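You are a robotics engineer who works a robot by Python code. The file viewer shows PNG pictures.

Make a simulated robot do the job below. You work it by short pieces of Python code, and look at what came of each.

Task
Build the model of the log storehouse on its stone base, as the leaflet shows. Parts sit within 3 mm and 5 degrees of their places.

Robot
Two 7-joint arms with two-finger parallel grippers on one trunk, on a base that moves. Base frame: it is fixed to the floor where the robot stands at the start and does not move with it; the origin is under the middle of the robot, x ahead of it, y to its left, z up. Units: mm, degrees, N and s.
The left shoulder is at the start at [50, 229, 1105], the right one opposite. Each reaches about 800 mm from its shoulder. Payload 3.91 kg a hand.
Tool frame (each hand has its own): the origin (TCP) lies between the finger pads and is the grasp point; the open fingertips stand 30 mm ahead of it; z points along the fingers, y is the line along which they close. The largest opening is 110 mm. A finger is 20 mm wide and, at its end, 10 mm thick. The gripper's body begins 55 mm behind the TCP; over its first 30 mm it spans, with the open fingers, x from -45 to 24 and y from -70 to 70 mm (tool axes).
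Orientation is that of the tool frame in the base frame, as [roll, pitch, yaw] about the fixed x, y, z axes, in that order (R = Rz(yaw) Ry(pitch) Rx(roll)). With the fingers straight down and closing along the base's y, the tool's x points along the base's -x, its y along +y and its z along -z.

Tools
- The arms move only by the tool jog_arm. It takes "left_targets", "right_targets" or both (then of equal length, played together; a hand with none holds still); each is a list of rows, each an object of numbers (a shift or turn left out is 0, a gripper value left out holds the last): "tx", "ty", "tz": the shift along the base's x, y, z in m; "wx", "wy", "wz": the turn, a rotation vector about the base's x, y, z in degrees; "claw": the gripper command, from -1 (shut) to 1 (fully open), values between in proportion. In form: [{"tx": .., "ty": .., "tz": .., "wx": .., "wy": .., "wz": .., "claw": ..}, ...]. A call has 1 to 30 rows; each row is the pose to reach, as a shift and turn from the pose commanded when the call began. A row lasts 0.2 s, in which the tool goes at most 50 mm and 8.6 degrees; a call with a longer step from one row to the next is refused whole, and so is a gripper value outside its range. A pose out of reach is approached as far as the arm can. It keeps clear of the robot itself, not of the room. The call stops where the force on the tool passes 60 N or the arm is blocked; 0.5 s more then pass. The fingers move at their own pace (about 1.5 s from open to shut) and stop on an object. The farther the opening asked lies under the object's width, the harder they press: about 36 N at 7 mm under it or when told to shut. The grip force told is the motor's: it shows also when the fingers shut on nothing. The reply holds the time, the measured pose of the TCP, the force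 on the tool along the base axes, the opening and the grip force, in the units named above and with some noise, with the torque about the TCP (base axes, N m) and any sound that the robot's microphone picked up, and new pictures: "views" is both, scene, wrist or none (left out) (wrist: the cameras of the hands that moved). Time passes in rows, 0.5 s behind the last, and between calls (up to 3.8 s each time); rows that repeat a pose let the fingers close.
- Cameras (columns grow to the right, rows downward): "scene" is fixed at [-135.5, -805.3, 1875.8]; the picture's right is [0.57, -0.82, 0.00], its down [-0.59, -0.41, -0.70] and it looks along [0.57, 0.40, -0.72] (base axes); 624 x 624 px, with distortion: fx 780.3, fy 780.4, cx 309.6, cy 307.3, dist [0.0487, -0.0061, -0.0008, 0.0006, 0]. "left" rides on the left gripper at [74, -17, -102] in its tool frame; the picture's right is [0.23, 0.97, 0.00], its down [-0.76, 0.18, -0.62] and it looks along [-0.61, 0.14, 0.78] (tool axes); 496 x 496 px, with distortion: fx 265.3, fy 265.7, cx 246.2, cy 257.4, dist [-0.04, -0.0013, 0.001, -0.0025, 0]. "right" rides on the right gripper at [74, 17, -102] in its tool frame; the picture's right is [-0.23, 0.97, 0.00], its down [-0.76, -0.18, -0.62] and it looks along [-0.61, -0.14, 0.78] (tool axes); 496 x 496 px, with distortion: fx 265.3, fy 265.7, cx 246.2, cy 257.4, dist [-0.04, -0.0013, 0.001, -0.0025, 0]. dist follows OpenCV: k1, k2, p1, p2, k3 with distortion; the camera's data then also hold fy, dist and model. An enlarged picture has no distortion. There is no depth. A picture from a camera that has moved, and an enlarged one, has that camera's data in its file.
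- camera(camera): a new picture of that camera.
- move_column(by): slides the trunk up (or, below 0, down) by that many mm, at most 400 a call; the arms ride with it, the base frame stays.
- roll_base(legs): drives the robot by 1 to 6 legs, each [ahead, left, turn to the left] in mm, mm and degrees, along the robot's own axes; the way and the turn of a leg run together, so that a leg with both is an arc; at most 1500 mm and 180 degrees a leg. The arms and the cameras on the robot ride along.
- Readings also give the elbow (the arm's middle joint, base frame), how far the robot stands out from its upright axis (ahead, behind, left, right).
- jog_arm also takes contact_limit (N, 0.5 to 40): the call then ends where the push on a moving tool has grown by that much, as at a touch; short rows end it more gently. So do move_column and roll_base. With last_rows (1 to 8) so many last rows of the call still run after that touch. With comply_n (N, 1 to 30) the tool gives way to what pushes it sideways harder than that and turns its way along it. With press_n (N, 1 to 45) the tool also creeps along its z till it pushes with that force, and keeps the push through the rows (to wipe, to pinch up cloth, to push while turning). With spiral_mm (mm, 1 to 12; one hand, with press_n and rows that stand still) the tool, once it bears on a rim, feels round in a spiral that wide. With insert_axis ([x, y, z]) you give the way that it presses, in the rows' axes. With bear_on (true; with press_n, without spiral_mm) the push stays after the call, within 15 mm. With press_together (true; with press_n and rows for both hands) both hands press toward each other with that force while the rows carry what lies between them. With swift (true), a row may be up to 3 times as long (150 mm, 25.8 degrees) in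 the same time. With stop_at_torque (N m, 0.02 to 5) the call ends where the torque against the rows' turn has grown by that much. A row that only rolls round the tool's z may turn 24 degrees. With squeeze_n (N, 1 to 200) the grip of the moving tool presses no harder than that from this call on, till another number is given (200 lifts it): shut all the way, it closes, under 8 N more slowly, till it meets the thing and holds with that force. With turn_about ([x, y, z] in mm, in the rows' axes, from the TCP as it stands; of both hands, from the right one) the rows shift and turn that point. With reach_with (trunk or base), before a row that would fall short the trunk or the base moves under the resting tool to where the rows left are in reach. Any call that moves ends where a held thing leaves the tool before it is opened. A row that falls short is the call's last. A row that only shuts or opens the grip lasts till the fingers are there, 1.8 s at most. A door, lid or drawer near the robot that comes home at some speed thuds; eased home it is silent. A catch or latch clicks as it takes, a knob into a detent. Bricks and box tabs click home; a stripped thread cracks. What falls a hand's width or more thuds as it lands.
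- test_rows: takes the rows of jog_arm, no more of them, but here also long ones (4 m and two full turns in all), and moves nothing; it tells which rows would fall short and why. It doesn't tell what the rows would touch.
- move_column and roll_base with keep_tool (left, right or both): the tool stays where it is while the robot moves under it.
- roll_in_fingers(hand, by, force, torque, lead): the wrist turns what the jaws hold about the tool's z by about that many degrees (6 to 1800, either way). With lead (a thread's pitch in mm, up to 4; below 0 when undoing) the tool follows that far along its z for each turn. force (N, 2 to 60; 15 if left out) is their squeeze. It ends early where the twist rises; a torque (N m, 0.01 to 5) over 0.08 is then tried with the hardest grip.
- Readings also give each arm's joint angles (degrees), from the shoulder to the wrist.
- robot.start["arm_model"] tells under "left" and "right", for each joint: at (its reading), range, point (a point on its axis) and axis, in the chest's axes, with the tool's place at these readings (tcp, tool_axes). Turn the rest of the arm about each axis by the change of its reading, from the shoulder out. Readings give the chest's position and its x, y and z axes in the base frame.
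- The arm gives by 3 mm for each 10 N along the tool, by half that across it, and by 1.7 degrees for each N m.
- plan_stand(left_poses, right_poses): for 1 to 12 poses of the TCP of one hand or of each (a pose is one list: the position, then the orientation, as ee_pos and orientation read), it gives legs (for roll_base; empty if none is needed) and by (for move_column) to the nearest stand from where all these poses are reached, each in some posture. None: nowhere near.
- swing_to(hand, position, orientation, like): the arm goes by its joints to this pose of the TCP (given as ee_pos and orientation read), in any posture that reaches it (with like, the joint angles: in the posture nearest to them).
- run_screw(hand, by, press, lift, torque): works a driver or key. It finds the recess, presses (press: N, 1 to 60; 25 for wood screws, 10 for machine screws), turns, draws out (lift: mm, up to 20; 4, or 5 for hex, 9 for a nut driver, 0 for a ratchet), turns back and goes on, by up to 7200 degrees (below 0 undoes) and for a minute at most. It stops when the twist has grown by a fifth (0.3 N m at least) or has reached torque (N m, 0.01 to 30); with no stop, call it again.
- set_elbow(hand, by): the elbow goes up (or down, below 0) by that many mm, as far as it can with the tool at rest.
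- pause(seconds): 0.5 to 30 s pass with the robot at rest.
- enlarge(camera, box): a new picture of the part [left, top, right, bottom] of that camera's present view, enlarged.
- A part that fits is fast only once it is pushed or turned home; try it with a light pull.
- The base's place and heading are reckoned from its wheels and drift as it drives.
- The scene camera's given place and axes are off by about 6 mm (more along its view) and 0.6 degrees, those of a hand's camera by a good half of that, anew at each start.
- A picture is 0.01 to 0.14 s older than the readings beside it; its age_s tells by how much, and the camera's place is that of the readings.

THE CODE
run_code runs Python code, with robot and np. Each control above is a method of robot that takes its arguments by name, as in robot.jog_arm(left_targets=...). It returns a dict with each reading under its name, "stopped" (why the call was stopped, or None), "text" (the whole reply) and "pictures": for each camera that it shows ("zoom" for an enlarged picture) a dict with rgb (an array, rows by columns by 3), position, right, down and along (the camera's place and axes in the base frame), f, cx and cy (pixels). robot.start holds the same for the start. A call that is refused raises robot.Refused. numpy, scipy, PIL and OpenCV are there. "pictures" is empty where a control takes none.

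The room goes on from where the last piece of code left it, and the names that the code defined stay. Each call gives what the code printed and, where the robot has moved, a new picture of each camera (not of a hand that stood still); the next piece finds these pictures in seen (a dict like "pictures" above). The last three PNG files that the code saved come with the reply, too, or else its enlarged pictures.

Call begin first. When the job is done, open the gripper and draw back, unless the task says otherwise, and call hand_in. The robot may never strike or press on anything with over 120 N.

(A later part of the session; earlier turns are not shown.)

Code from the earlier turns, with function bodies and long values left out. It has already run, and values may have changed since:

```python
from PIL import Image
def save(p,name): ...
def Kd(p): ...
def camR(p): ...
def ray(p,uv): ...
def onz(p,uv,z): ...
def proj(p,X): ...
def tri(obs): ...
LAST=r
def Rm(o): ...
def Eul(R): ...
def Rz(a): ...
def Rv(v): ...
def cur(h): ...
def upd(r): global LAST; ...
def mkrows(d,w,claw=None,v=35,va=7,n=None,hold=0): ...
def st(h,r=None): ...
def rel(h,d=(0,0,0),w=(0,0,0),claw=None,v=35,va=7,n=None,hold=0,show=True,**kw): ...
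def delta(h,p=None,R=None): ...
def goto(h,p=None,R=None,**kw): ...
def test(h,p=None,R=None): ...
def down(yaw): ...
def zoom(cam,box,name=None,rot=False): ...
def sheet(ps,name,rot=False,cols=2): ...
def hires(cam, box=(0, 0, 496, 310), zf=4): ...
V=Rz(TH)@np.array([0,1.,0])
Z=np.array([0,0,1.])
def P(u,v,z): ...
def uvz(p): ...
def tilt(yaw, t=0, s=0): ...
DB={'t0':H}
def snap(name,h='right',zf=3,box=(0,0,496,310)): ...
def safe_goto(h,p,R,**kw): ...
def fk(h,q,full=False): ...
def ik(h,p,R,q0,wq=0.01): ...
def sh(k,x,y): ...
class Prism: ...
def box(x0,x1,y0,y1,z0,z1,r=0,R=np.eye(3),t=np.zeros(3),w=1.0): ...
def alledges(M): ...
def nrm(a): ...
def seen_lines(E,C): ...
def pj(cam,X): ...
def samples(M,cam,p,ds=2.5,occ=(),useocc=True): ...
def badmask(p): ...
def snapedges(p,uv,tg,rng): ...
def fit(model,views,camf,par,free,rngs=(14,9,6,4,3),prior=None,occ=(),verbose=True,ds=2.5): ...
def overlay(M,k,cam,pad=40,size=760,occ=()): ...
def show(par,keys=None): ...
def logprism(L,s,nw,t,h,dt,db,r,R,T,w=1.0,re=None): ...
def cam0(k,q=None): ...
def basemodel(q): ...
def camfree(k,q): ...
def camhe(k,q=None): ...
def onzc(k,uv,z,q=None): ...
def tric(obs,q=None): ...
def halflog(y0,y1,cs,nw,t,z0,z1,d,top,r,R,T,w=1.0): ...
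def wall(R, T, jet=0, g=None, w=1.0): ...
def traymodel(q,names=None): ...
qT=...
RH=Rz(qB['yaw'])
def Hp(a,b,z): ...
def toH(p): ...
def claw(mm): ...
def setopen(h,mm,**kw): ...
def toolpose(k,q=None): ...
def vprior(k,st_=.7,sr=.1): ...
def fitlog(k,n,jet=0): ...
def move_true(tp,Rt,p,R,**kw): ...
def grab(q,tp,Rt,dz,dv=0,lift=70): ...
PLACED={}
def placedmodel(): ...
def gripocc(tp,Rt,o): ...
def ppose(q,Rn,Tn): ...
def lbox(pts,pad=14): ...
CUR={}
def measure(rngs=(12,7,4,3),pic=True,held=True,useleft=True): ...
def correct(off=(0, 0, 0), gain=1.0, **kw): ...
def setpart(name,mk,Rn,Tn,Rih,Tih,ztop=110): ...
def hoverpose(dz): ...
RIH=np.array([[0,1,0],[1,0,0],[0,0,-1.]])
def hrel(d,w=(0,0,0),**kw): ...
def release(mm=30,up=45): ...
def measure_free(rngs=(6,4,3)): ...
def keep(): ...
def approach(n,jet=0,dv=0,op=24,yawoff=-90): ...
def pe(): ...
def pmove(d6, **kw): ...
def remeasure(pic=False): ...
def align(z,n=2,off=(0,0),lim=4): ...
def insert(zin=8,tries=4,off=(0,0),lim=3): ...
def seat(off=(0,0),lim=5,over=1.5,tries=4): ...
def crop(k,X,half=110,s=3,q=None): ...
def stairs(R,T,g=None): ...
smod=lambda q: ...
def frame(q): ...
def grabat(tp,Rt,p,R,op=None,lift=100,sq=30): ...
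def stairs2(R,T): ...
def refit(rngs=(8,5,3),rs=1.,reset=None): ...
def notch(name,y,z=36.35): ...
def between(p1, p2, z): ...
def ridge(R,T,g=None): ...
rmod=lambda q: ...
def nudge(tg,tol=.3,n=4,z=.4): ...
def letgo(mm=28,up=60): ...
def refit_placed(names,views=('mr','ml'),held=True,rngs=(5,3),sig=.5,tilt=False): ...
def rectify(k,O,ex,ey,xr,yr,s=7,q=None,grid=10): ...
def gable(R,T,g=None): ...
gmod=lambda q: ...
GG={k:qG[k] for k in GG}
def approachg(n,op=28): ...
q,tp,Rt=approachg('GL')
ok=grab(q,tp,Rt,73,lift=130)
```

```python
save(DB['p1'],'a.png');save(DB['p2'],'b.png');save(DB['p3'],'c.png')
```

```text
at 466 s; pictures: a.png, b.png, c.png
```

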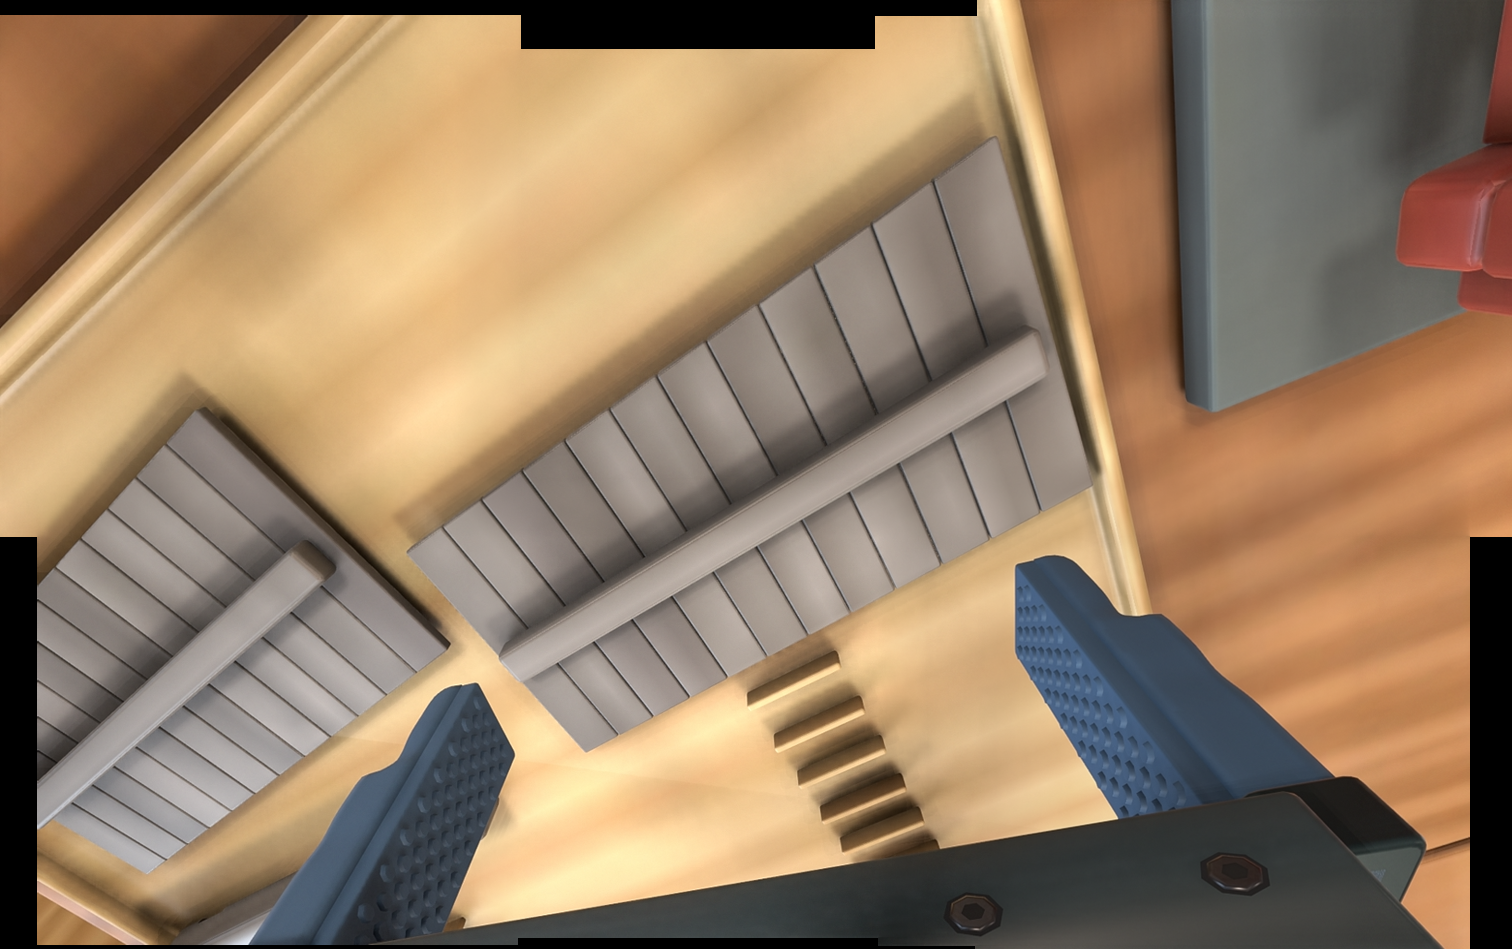

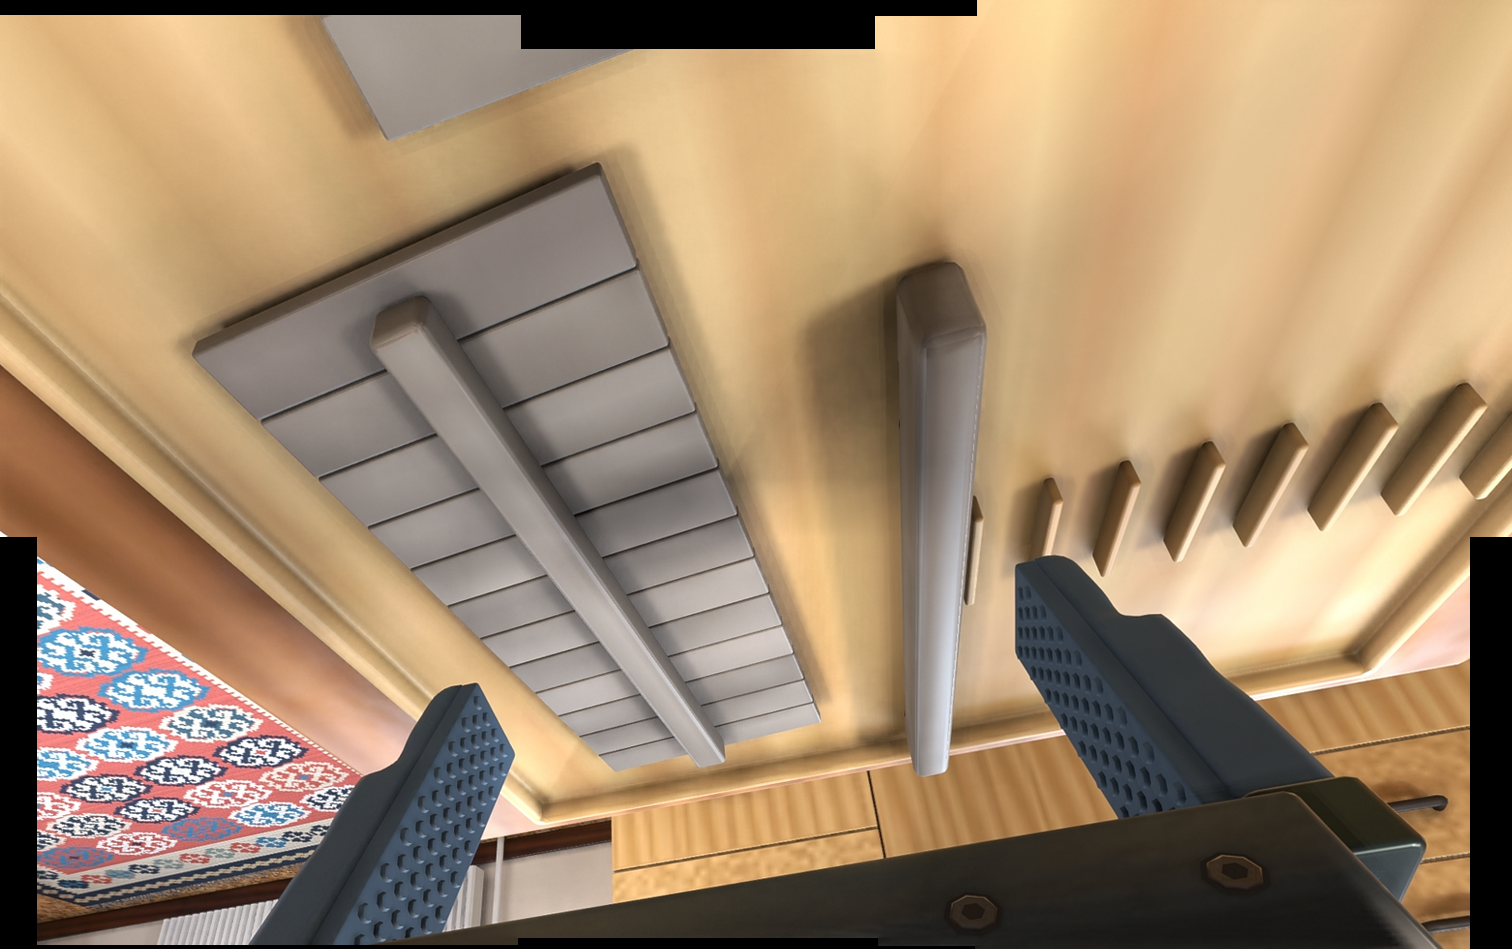

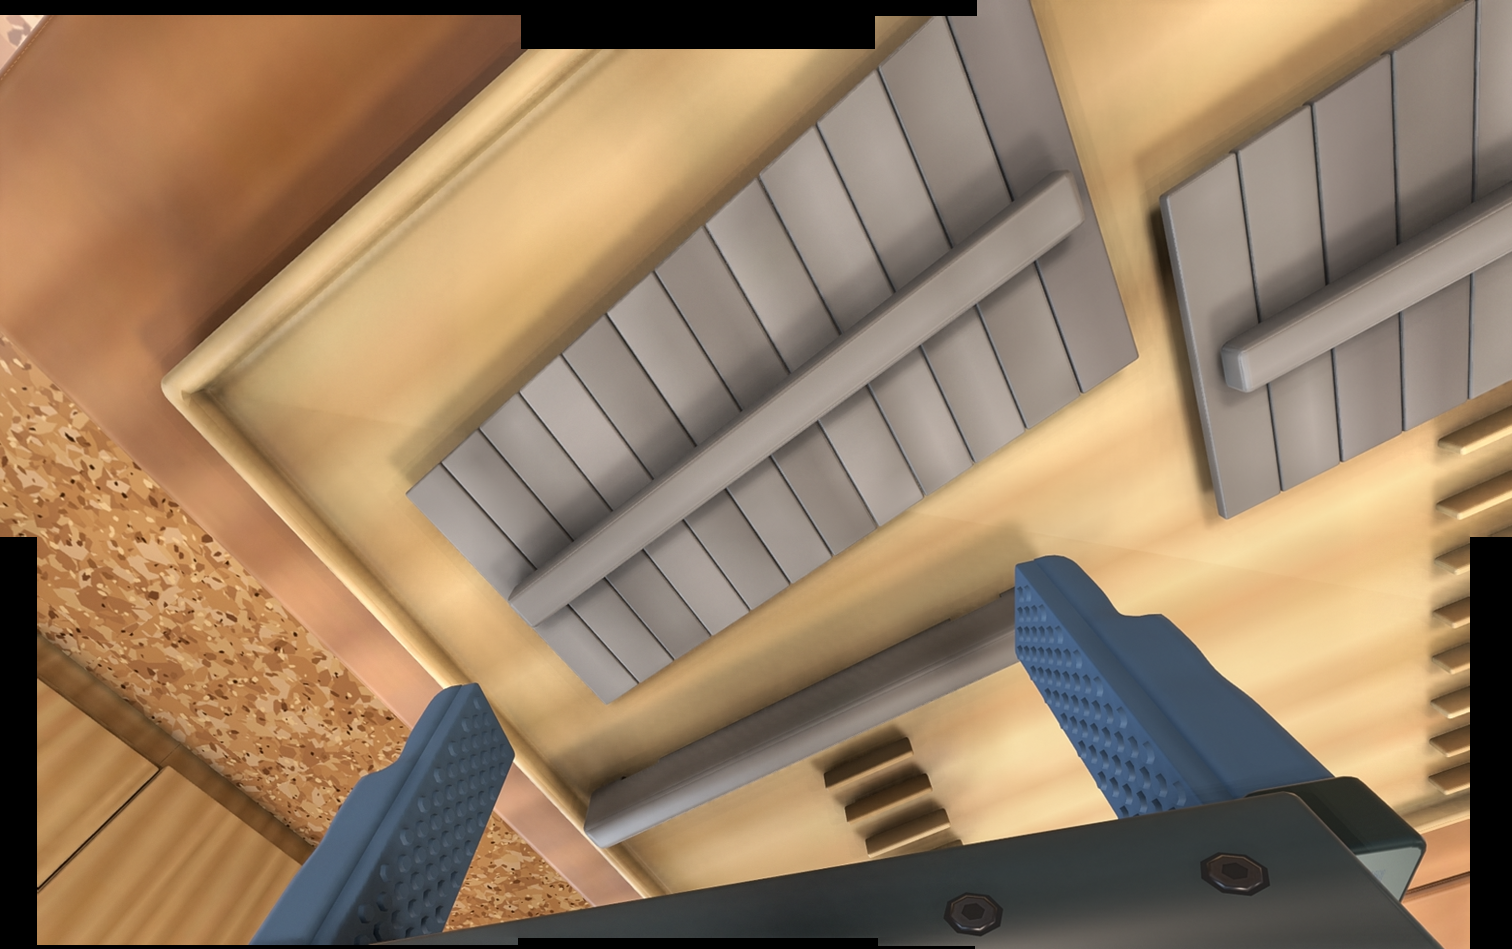

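```python
c1,e1=tric([('p3',(405,493)),('p2',(617,771))]);c2,e2=tric([('p3',(608,704)),('p2',(820,722))]);c3,e3=tric([('p3',(1138,357)),('p2',(600,175))])
d1,f1=tric([('p1',(407,551)),('p3',(1168,203))]);d2,f2=tric([('p1',(586,751)),('p3',(1226,518)),('p2',(388,139))]);d3=onzc('p1',(1092,486),d2[2])
for x,e in ((c1,e1),(c2,e2),(c3,e3),(d1,f1),(d2,f2),(d3,0)): print(uvz(x),e)
print(np.linalg.norm(c1-c2),np.linalg.norm(c3-c2),np.linalg.norm(d1-d2),np.linalg.norm(d3-d2))
# panel: origin centre of the underside of the boards, y along the rib, x across, z up
def panel(R,T,g=None,cleats=True):
    g=g or GP;L,W,t=g['PL'],g['PW'],g['Pt']
    M=[box(-W/2,W/2,-L/2,L/2,0,t,.4,R,T)]
    x=g['rx'];m=box(x-g['rw']/2,x+g['rw']/2,-g['rL']/2,g['rL']/2,t,t+g['rh'],g['rr'],R,T);M.append(m)
    if cleats and 'c0' in g:
        for s in (-1,1):
            y=sorted([s*g['c0'],s*g['c1']]);M.append(box(g['cx0'],g['cx1'],y[0],y[1],-g['ch'],0,g.get('cr',.4),R,T))
    return M
GP=dict(PL=np.linalg.norm(c3-c2),PW=np.linalg.norm(c1-c2),Pt=4,rx=0,rw=11,rL=172,rh=12,rr=2.5)
q=dict(qT);q.update(GP);q['pz']=c2[2]-4
for n,(a,b,c) in dict(PR=(c1,c2,c3),PL_=(d1,d2,d3)).items():
    m=(a+c)/2;d=c-b;q.update({n+'x':m[0],n+'y':m[1],n+'a':np.degrees(np.arctan2(d[1],d[0]))-90,n+'rx':0})
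pmod=lambda q:sum([panel(Rz(q[n+'a']),np.array([q[n+'x'],q[n+'y'],q['pz']]),dict(q,rx=q[n+'rx'])) for n in ('PR','PL_')],[])
PV=['p1','p2','p3','p4','t6','t7','t0'];prp={};[prp.update(vprior(k,1.2,.1)) for k in PV];q.update({k:0 for k in prp})
pp_=[n+c for n in ('PR','PL_') for c in ('x','y','a','rx')]+['pz']
q=fit(pmod,PV,camhe,q,pp_+list(prp)+['PL','PW'],rngs=(16,10),prior=prp,ds=4)
qP=fit(pmod,PV,camhe,q,pp_+list(prp)+[k for k in GP if k!='rx'],rngs=(8,5,3),prior=prp,ds=3);show(qP,pp_+list(GP))
sheet([overlay(pmod(qP),k,camhe(k,qP),size=900) for k in PV[:4]],'a.png')
```

```text
[ 602.9  -468.81  765.71] [0.2, 0.2]
[ 689.36 -459.73  767.33] [0.4, 0.4]
[ 674.22 -276.68  766.65] [0.1, 0.1]
[ 643.56 -264.24  767.13] [1.6, 1.6]
[ 690.94 -254.7   816.32] [24.4, 29.3, 28.8]
[702.57 -91.51 816.32] 0
86.95039870576768 183.67250019592024 68.95924127205197 163.6097749660292
fit {'p1': (234, 0.98), 'p2': (197, 0.96), 'p3': (198, 0.47), 'p4': (132, 0.55), 't6': (275, 2.11), 't7': (263, 1.2), 't0': (252, 1.3)}
fit {'p1': (218, 0.28), 'p2': (205, 0.21), 'p3': (209, 0.24), 'p4': (139, 0.16), 't6': (241, 0.52), 't7': (241, 0.41), 't0': (239, 0.3)}
{'PL': 185.19, 'PW': 87.33, 'Pt': 0.81, 'rx': 0.0, 'rw': 11.69, 'rL': 175.45, 'rh': 10.61, 'rr': 1.48, 'pz': 765.71, 'PRx': 529.53, 'PRy': -515.93, 'PRa': -9.25, 'PRrx': -0.09, 'PL_x': 612.1, 'PL_y': -334.95, 'PL_a': -14.32, 'PL_rx': 0.67}
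at 466 s; pictures: a.png
```

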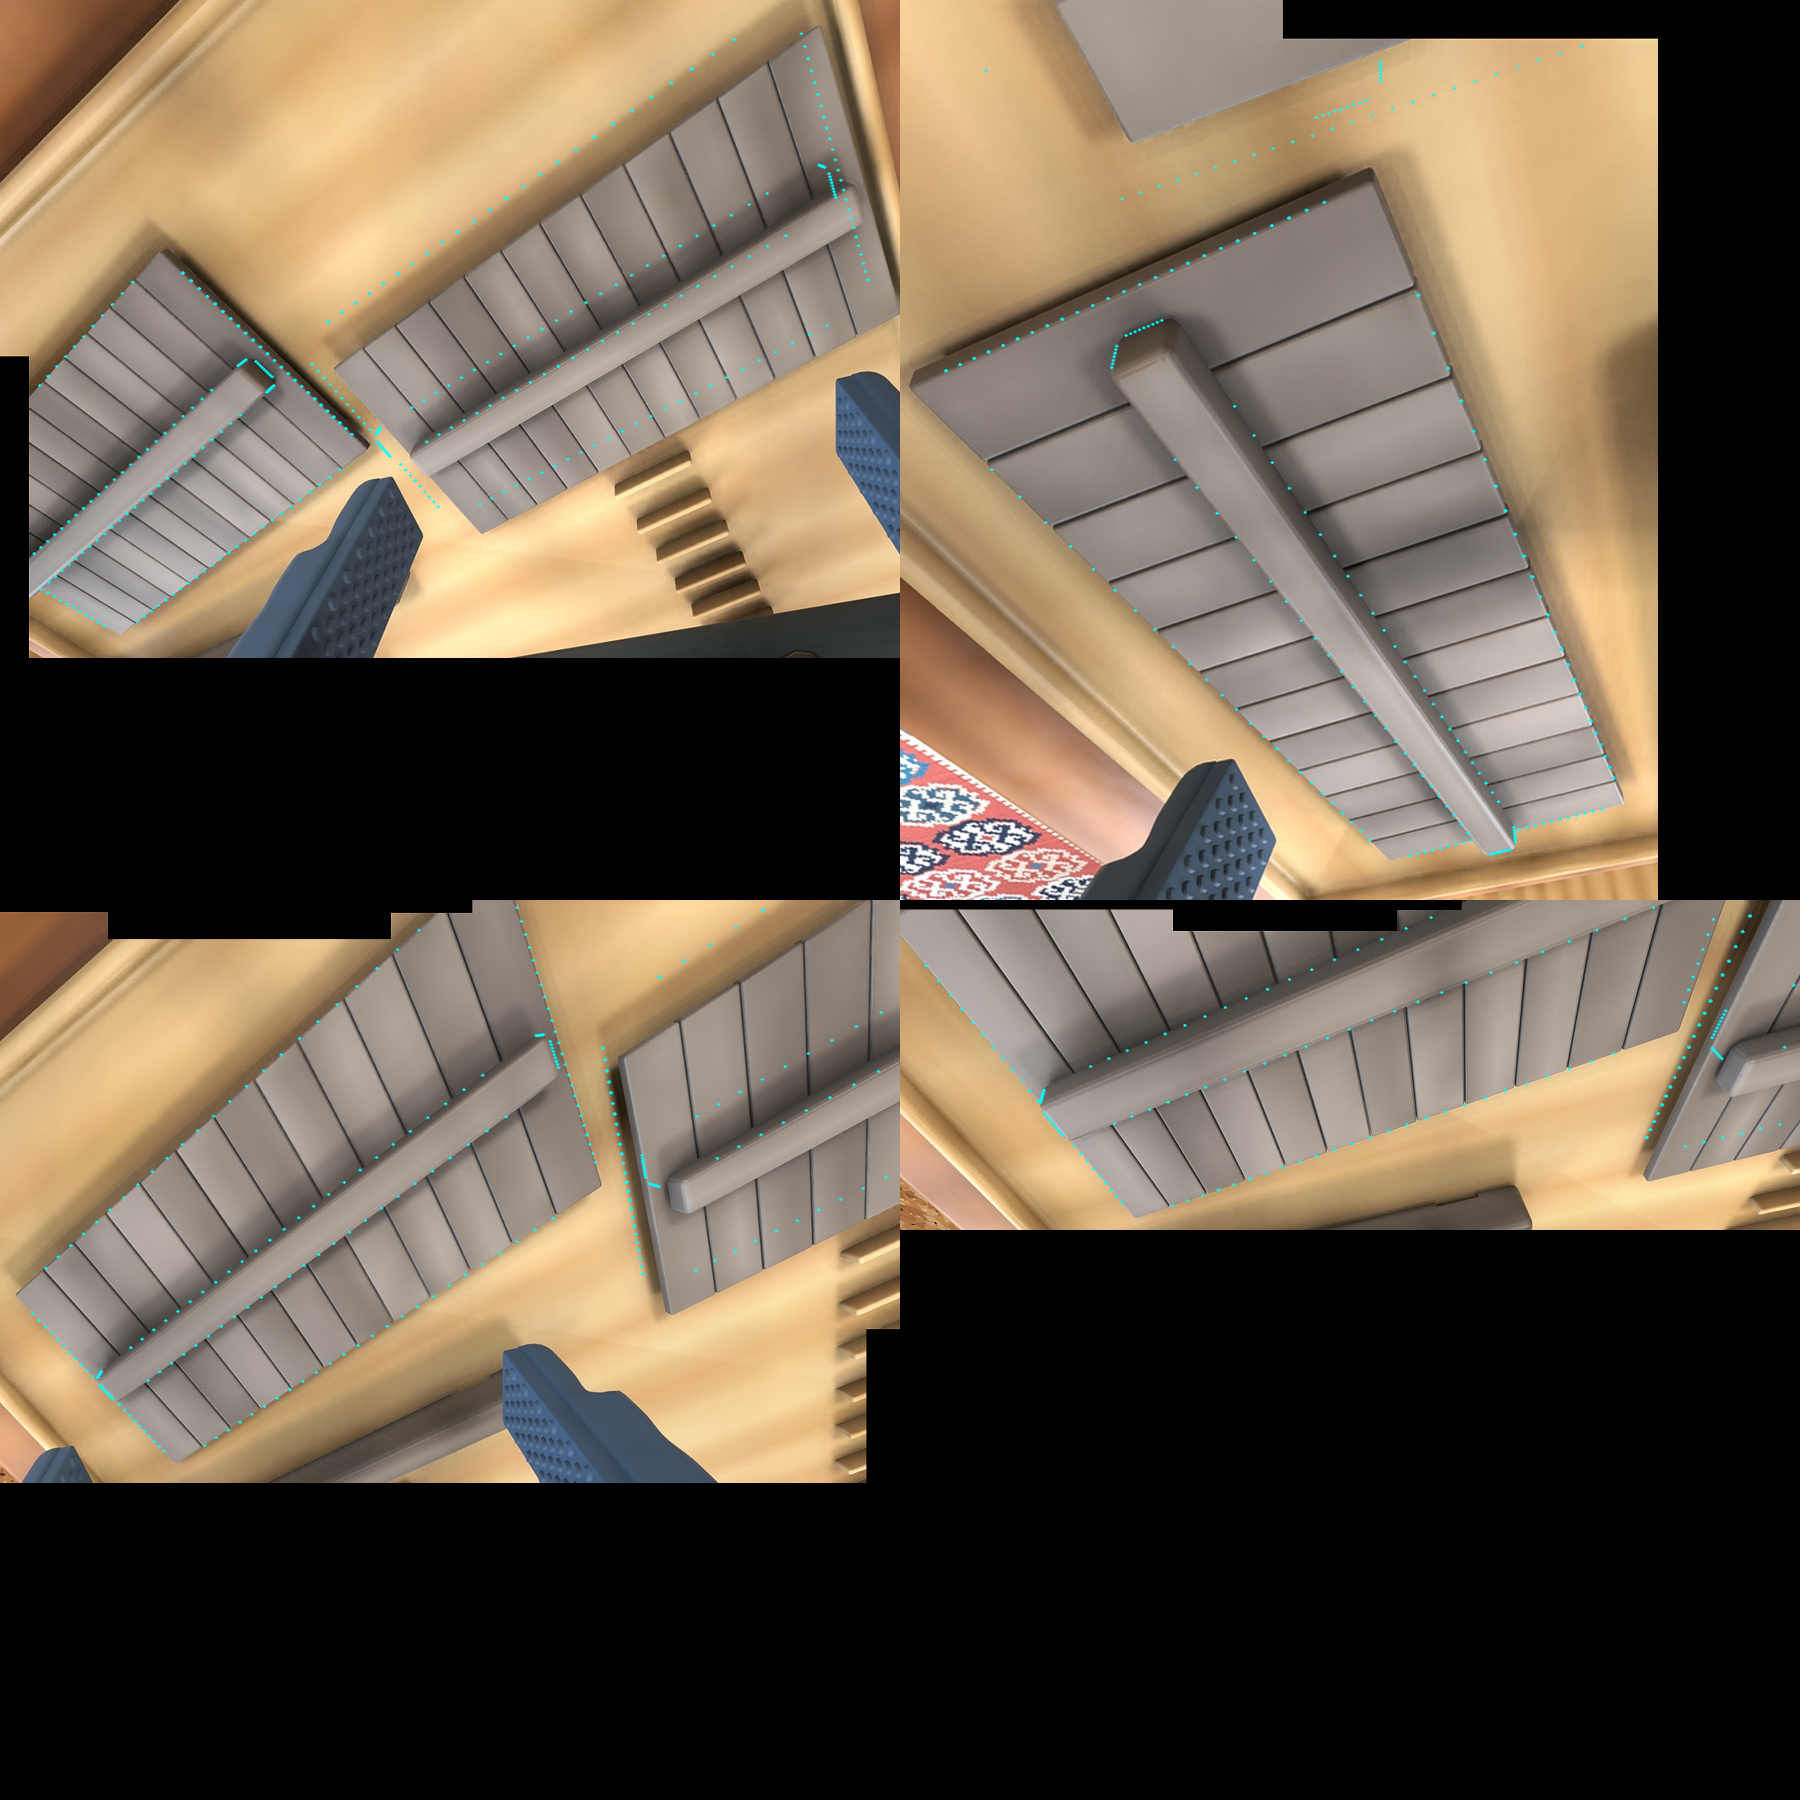

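```python
d2,f2=tric([('p1',(586,751)),('p3',(1226,518))]);d3=onzc('p1',(1092,486),766.6);print(uvz(d2),f2,uvz(d3))
q=dict(qP);q.update({k:0 for k in prp});m=(d1+d3)/2;d=d3-d2
q.update(PL_x=m[0],PL_y=m[1],PL_a=np.degrees(np.arctan2(d[1],d[0]))-90,PL_rx=0,Pt=5.5,pz=761,rr=2,rh=11,rw=12)
q=fit(pmod,PV,camhe,q,pp_+list(prp),rngs=(14,8),prior=prp,ds=4)
qP=fit(pmod,PV,camhe,q,pp_+list(prp)+[k for k in GP if k!='rx'],rngs=(5,4,3),prior=prp,ds=3);show(qP,pp_+list(GP))
sheet([overlay(pmod(qP),k,camhe(k,qP),size=900) for k in PV[:4]],'a.png')
```

```text
[ 729.64 -262.74  767.2 ] [0.6, 0.6] [726.67 -78.38 766.6 ]
fit {'p1': (320, 0.34), 'p2': (206, 0.29), 'p3': (230, 0.37), 'p4': (150, 0.3), 't6': (307, 0.32), 't7': (262, 0.41), 't0': (319, 0.34)}
fit {'p1': (332, 0.24), 'p2': (218, 0.26), 'p3': (242, 0.2), 'p4': (162, 0.26), 't6': (318, 0.29), 't7': (273, 0.27), 't0': (328, 0.28)}
{'PL': 185.34, 'PW': 87.31, 'Pt': 5.17, 'rx': 0.0, 'rw': 11.74, 'rL': 175.47, 'rh': 10.95, 'rr': 1.81, 'pz': 761.49, 'PRx': 529.6, 'PRy': -515.58, 'PRa': -9.28, 'PRrx': -0.05, 'PL_x': 624.43, 'PL_y': -331.34, 'PL_a': -12.94, 'PL_rx': -0.1}
at 466 s; pictures: a.png
```

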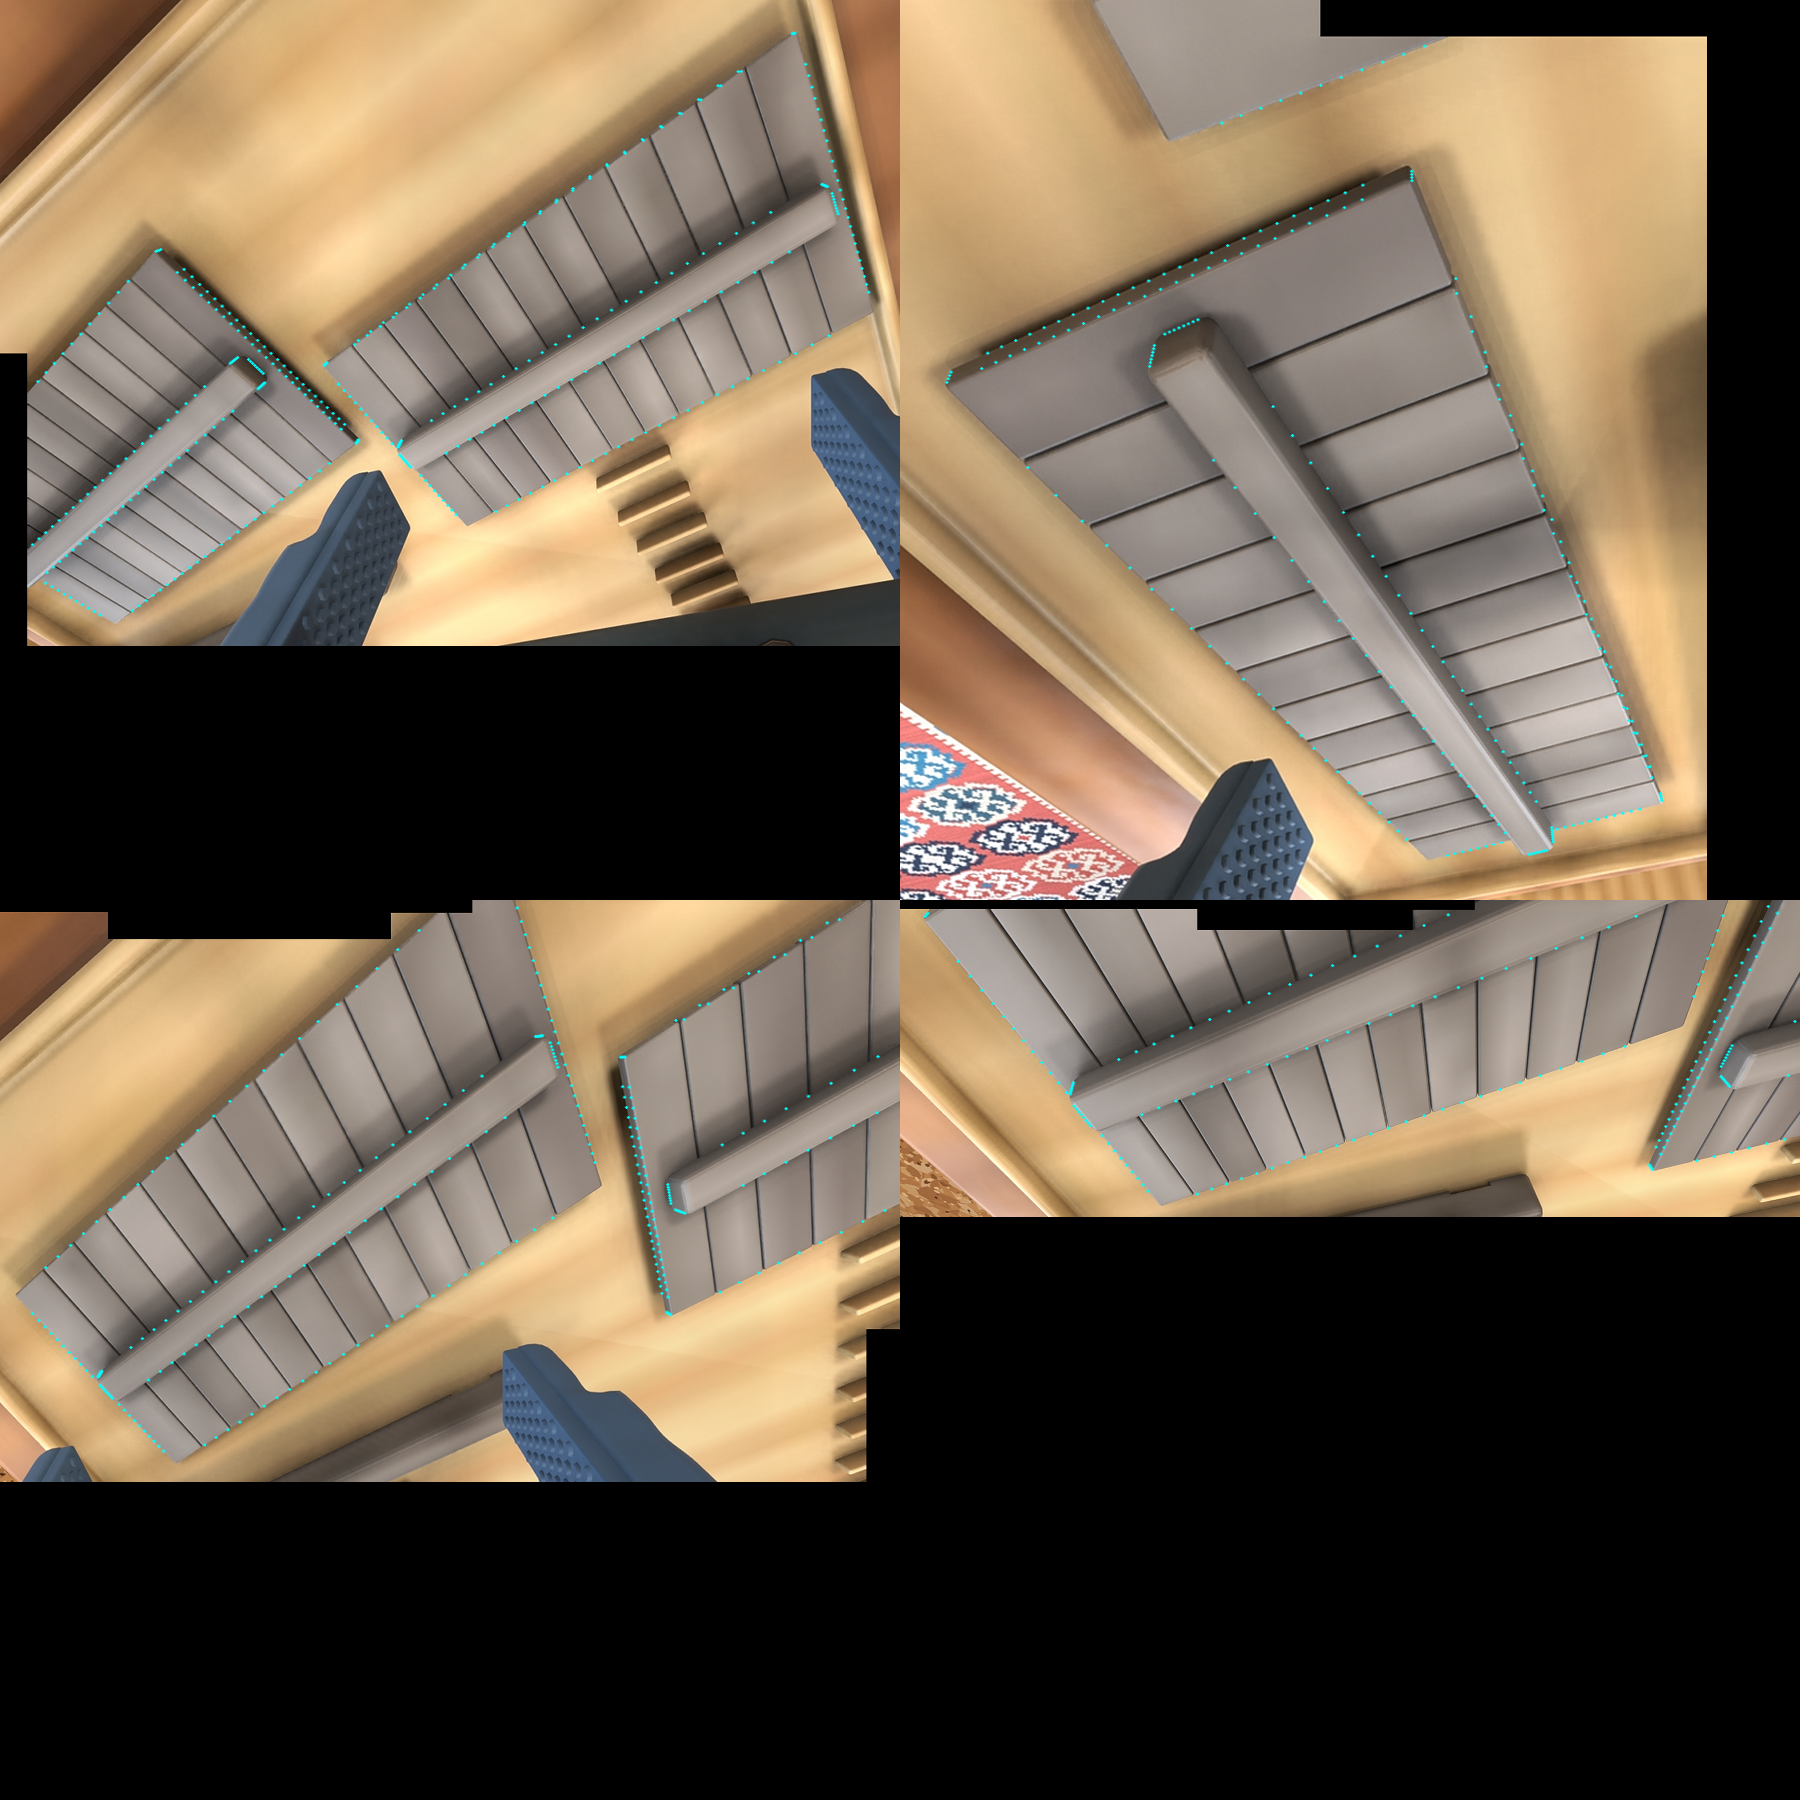

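```python
GP={k:qP[k] for k in GP};GP['rx']=0
SL=GG['sl']
def roofpose(side,gap=.5):  # side=-1 right, +1 left; part y points to the front
    A=PLACED['BG'];Bq=PLACED['FG'];s=GG['ys']/np.cos(np.radians(SL))-gap-GP['PW']/2
    loc=np.array([0,side*s*np.cos(np.radians(SL)),GG['zap']-s*np.sin(np.radians(SL))])
    p1=A[2]+A[1]@loc;p2=Bq[2]+Bq[1]@loc;y=nrm(p2-p1);n=RH@np.array([0,side*np.sin(np.radians(SL)),np.cos(np.radians(SL))]);n=nrm(n-y*(n@y))
    return np.c_[np.cross(y,n),y,n],(p1+p2)/2
for side in (-1,1):
    Rn,Tn=roofpose(side);Rt=Rn@RIH.T;p=Tn+Rn[:,2]*37.5;print(side,toH(Tn),toH(p),Eul(Rt))
    for dz in (0,-80,-150):
        for q0 in ([75,35,-80,100,-100,95,-80],[100,35,-110,100,-80,95,-80]):
            qq_,e=ik('right',p+Z*dz,Rt,np.array(q0,float));print('  trunk up',-dz,qq_.round(0),round(e,1),(fk('right',qq_,True)[2][3]-Z*dz).round(0))
def approachp(n,op=26):
    Rp=Rz(qP[n+'a']);Tp=np.array([qP[n+'x'],qP[n+'y'],qP['pz']])
    goto('right',Tp+Z*130,Rp@RIH.T,claw=claw(op),show=False)
    goto('right',Tp+Z*75,Rp@RIH.T,v=20)
    snap('g1');tp,Rt=toolpose('g1');q=dict(x=Tp[0],y=Tp[1],z=Tp[2],a=qP[n+'a'])
    mod=lambda q:panel(Rz(q['a']),np.array([q['x'],q['y'],q['z']]))
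    q=fit(mod,['g1'],camhe,q,['x','y','z','a'],rngs=(18,12,6,3),prior={'z':1.5},occ=gripocc(tp,Rt,op));show(q)
    overlay(mod(q),'g1',camhe('g1',q)).save('a.png');print(tp);return Rz(q['a']),np.array([q['x'],q['y'],q['z']]),tp,Rt
rel('right',(0,0,50),show=False)
Rp,Tp,tp,Rt=approachp('PL_')
```

```text
-1 [-12.13 -47.51 150.55] [-12.31 -68.15 181.86] [146.61   0.1  159.  ]
  trunk up 0 [ 68.  68. -70. 126. -99.  61. -86.] 0.0 [ 459. -531. 1084.]
  trunk up 0 [  97.   68. -102.  126.  -94.   51.  -84.] 0.0 [ 462. -531. 1139.]
  trunk up 80 [  60.   66.  -77.  122. -109.   51.  -87.] 0.0 [ 455. -528. 1142.]
  trunk up 80 [  87.   66. -107.  122. -107.   41.  -82.] 0.0 [ 472. -523. 1194.]
  trunk up 150 [  53.   63.  -81.  116. -117.   43.  -87.] 0.0 [ 456. -519. 1186.]
  trunk up 150 [  76.   62. -108.  116. -117.   33.  -79.] 0.0 [ 481. -510. 1234.]
1 [-12.11  46.75 150.63] [-11.94  67.39 181.94] [-146.61   -0.08  159.  ]
  trunk up 0 [  94.   -0. -105.   50.  -79.  115.  -94.] 0.0 [ 548. -191. 1146.]
  trunk up 0 [  96.   -1. -109.   50.  -76.  113.  -95.] 0.0 [ 547. -189. 1154.]
  trunk up 80 [ 80.  -1. -92.  45. -99. 115. -96.] 0.0 [ 542. -186. 1152.]
  trunk up 80 [  88.   -3. -112.   45.  -79.  107.  -96.] 0.0 [ 543. -178. 1189.]
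  trunk up 150 [  73.   -6.  -92.   35. -106.  108. -101.] 0.0 [ 523. -166. 1185.]
  trunk up 150 [  79.   -8. -114.   35.  -83.  101. -100.] 0.0 [ 527. -158. 1213.]
right t 470.9 pos [624.8, -332.0, 834.2] ori [-180.0, -0.2, 77.5] F [0.5, 0.6, 0.2] T [-0.02, 0.0, -0.02] open 25.4 grip 0.0 stopped None
g1 tcp uvz [ 687.07 -171.37  834.1 ] ori [180.   -0.2  77.5] cam in tool [  74.87   16.87 -101.94] chest [145.6, -92.3, 1128.4]
fit {'g1': (126, 0.17)}
{'x': 623.19, 'y': -331.11, 'z': 761.3, 'a': -13.03}
[ 624.78 -332.07  835.18]
at 472 s; pictures: scene, right, a.png
```

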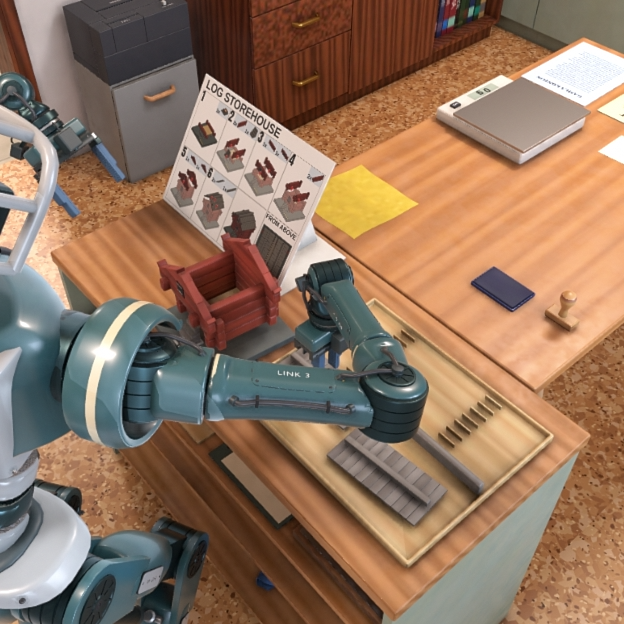

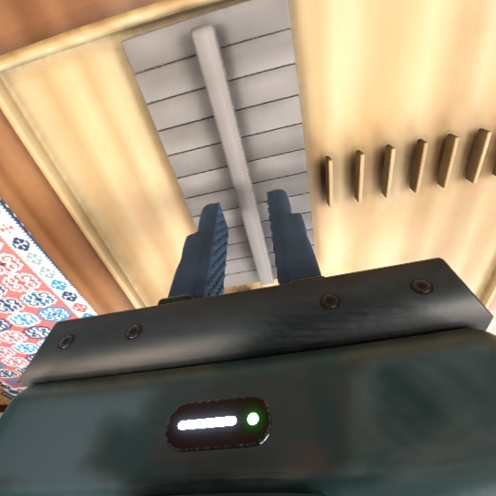

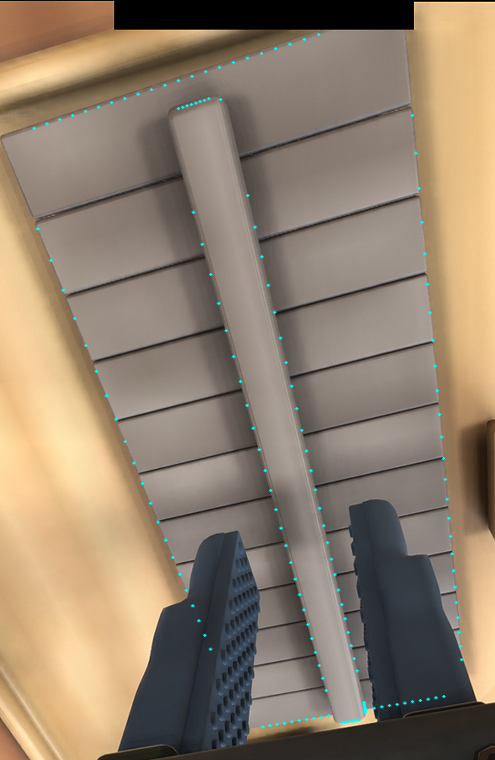

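```python
def grabp(Rp,Tp,tp,Rt,dy=10):
    p=Tp+Rp@np.array([0,dy,41.]);move_true(tp,Rt,[p[0],p[1],tp[2]],Rp@RIH.T,hold=1,show=False)
    r=rel('right',(0,0,p[2]-tp[2]),v=8,contact_limit=5)
    if not r['stopped']: r=rel('right',(0,0,-8),n=10,contact_limit=3)
    print('touch',r['stopped'] is not None)
    rel('right',(0,0,1.0),n=2)
    upd(robot.jog_arm(right_targets=[dict(claw=-1.)]*3,squeeze_n=32));st('right')
    r=rel('right',(0,0,12),v=4,contact_limit=8)
    return not r['stopped']
ok=grabp(Rp,Tp,tp,Rt)
if ok:
    rel('right',(0,0,40),v=15);upd(robot.pause(seconds=1));print(LAST['right_mean force'])
```

```text
right t 473.8 pos [627.4, -321.2, 804.2] ori [-180.0, 0.0, 77.0] F [-0.4, 0.0, 0.3] T [0.0, 0.03, -0.03] open 25.4 grip 0.0 stopped None
right t 476.6 pos [627.0, -318.2, 796.9] ori [-180.0, 0.0, 77.0] F [-0.6, 0.3, 0.2] T [-0.02, -0.03, 0.02] open 25.4 grip 0.0 stopped stopped in row 10 (right hand): the force on the tool changed by as much as was asked; the commanded pose now lies on the row's line, as far along as the tool got
touch True
right t 477.4 pos [625.6, -318.6, 798.2] ori [-180.0, -0.1, 77.0] F [0.3, 0.1, -0.3] T [0.01, -0.03, -0.03] open 25.4 grip 0.0 stopped None
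right t 479.2 pos [625.6, -318.6, 798.4] ori [-180.0, -0.1, 77.0] F [-0.2, 0.6, -0.5] T [-0.02, -0.01, 0.01] open 11.0 grip 30.9 stopped None
right t 480.2 pos [626.3, -319.6, 809.4] ori [-180.0, -0.1, 77.0] F [0.1, 0.2, -0.5] T [0.01, 0.02, 0.06] open 11.0 grip 30.6 stopped None
right t 481.2 pos [626.2, -319.3, 850.4] ori [-180.0, -0.1, 77.0] F [0.3, 0.2, 0.0] T [0.01, -0.02, -0.01] open 11.0 grip 30.4 stopped None
[-0.07, -0.06, -0.54]
at 482 s; pictures: scene, right
```

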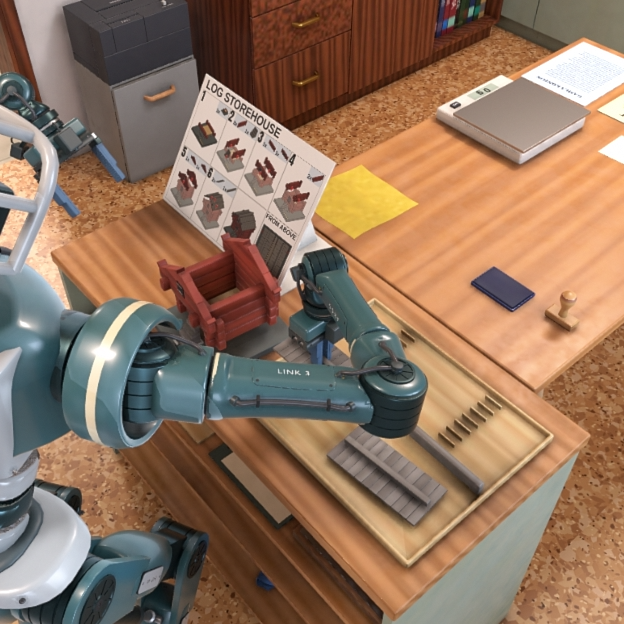

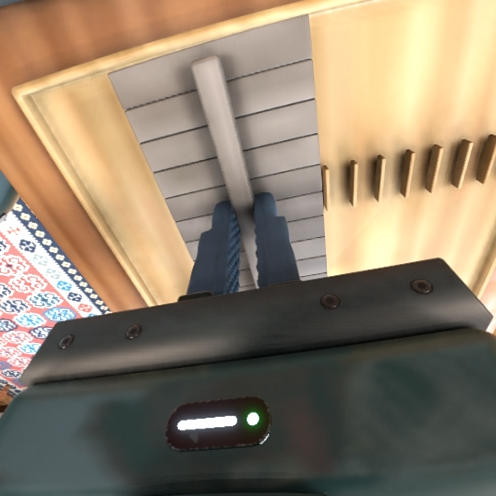

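```python
rel('right',-20*V+Z*160,v=25,show=False)
Rn,Tn=roofpose(-1)
setpart('RP',lambda R,T:panel(R,T),Rn,Tn,RIH,(-10,0,37),ztop=250)
p,R=hoverpose(65)
goto('right',p+RH@np.array([0,-90,10]),R,v=25,va=5,show=False)
goto('right',p,R,v=15)
measure(rngs=(16,10,5,3))
Image.fromarray(DB['ml']['rgb']).rotate(180).save('b.png')
```

```text
right t 489.8 pos [596.5, -150.1, 1014.1] ori [146.7, -0.1, 158.8] F [-0.3, -1.6, -0.5] T [-0.05, 0.02, -0.01] open 11.0 grip 30.7 stopped None
fit {'mr': (87, 0.44), 'ml': (155, 0.43)}
part - place: [ 2.99 -1.55 65.92  0.24  0.24 -0.58] sd [0.02 0.05 0.05 0.09 0.04 0.05] inhand [-11.93   0.24  37.02] tcp read-true [-0.44  0.99  0.45]
at 491 s; pictures: scene, right, a.png, b.png
```

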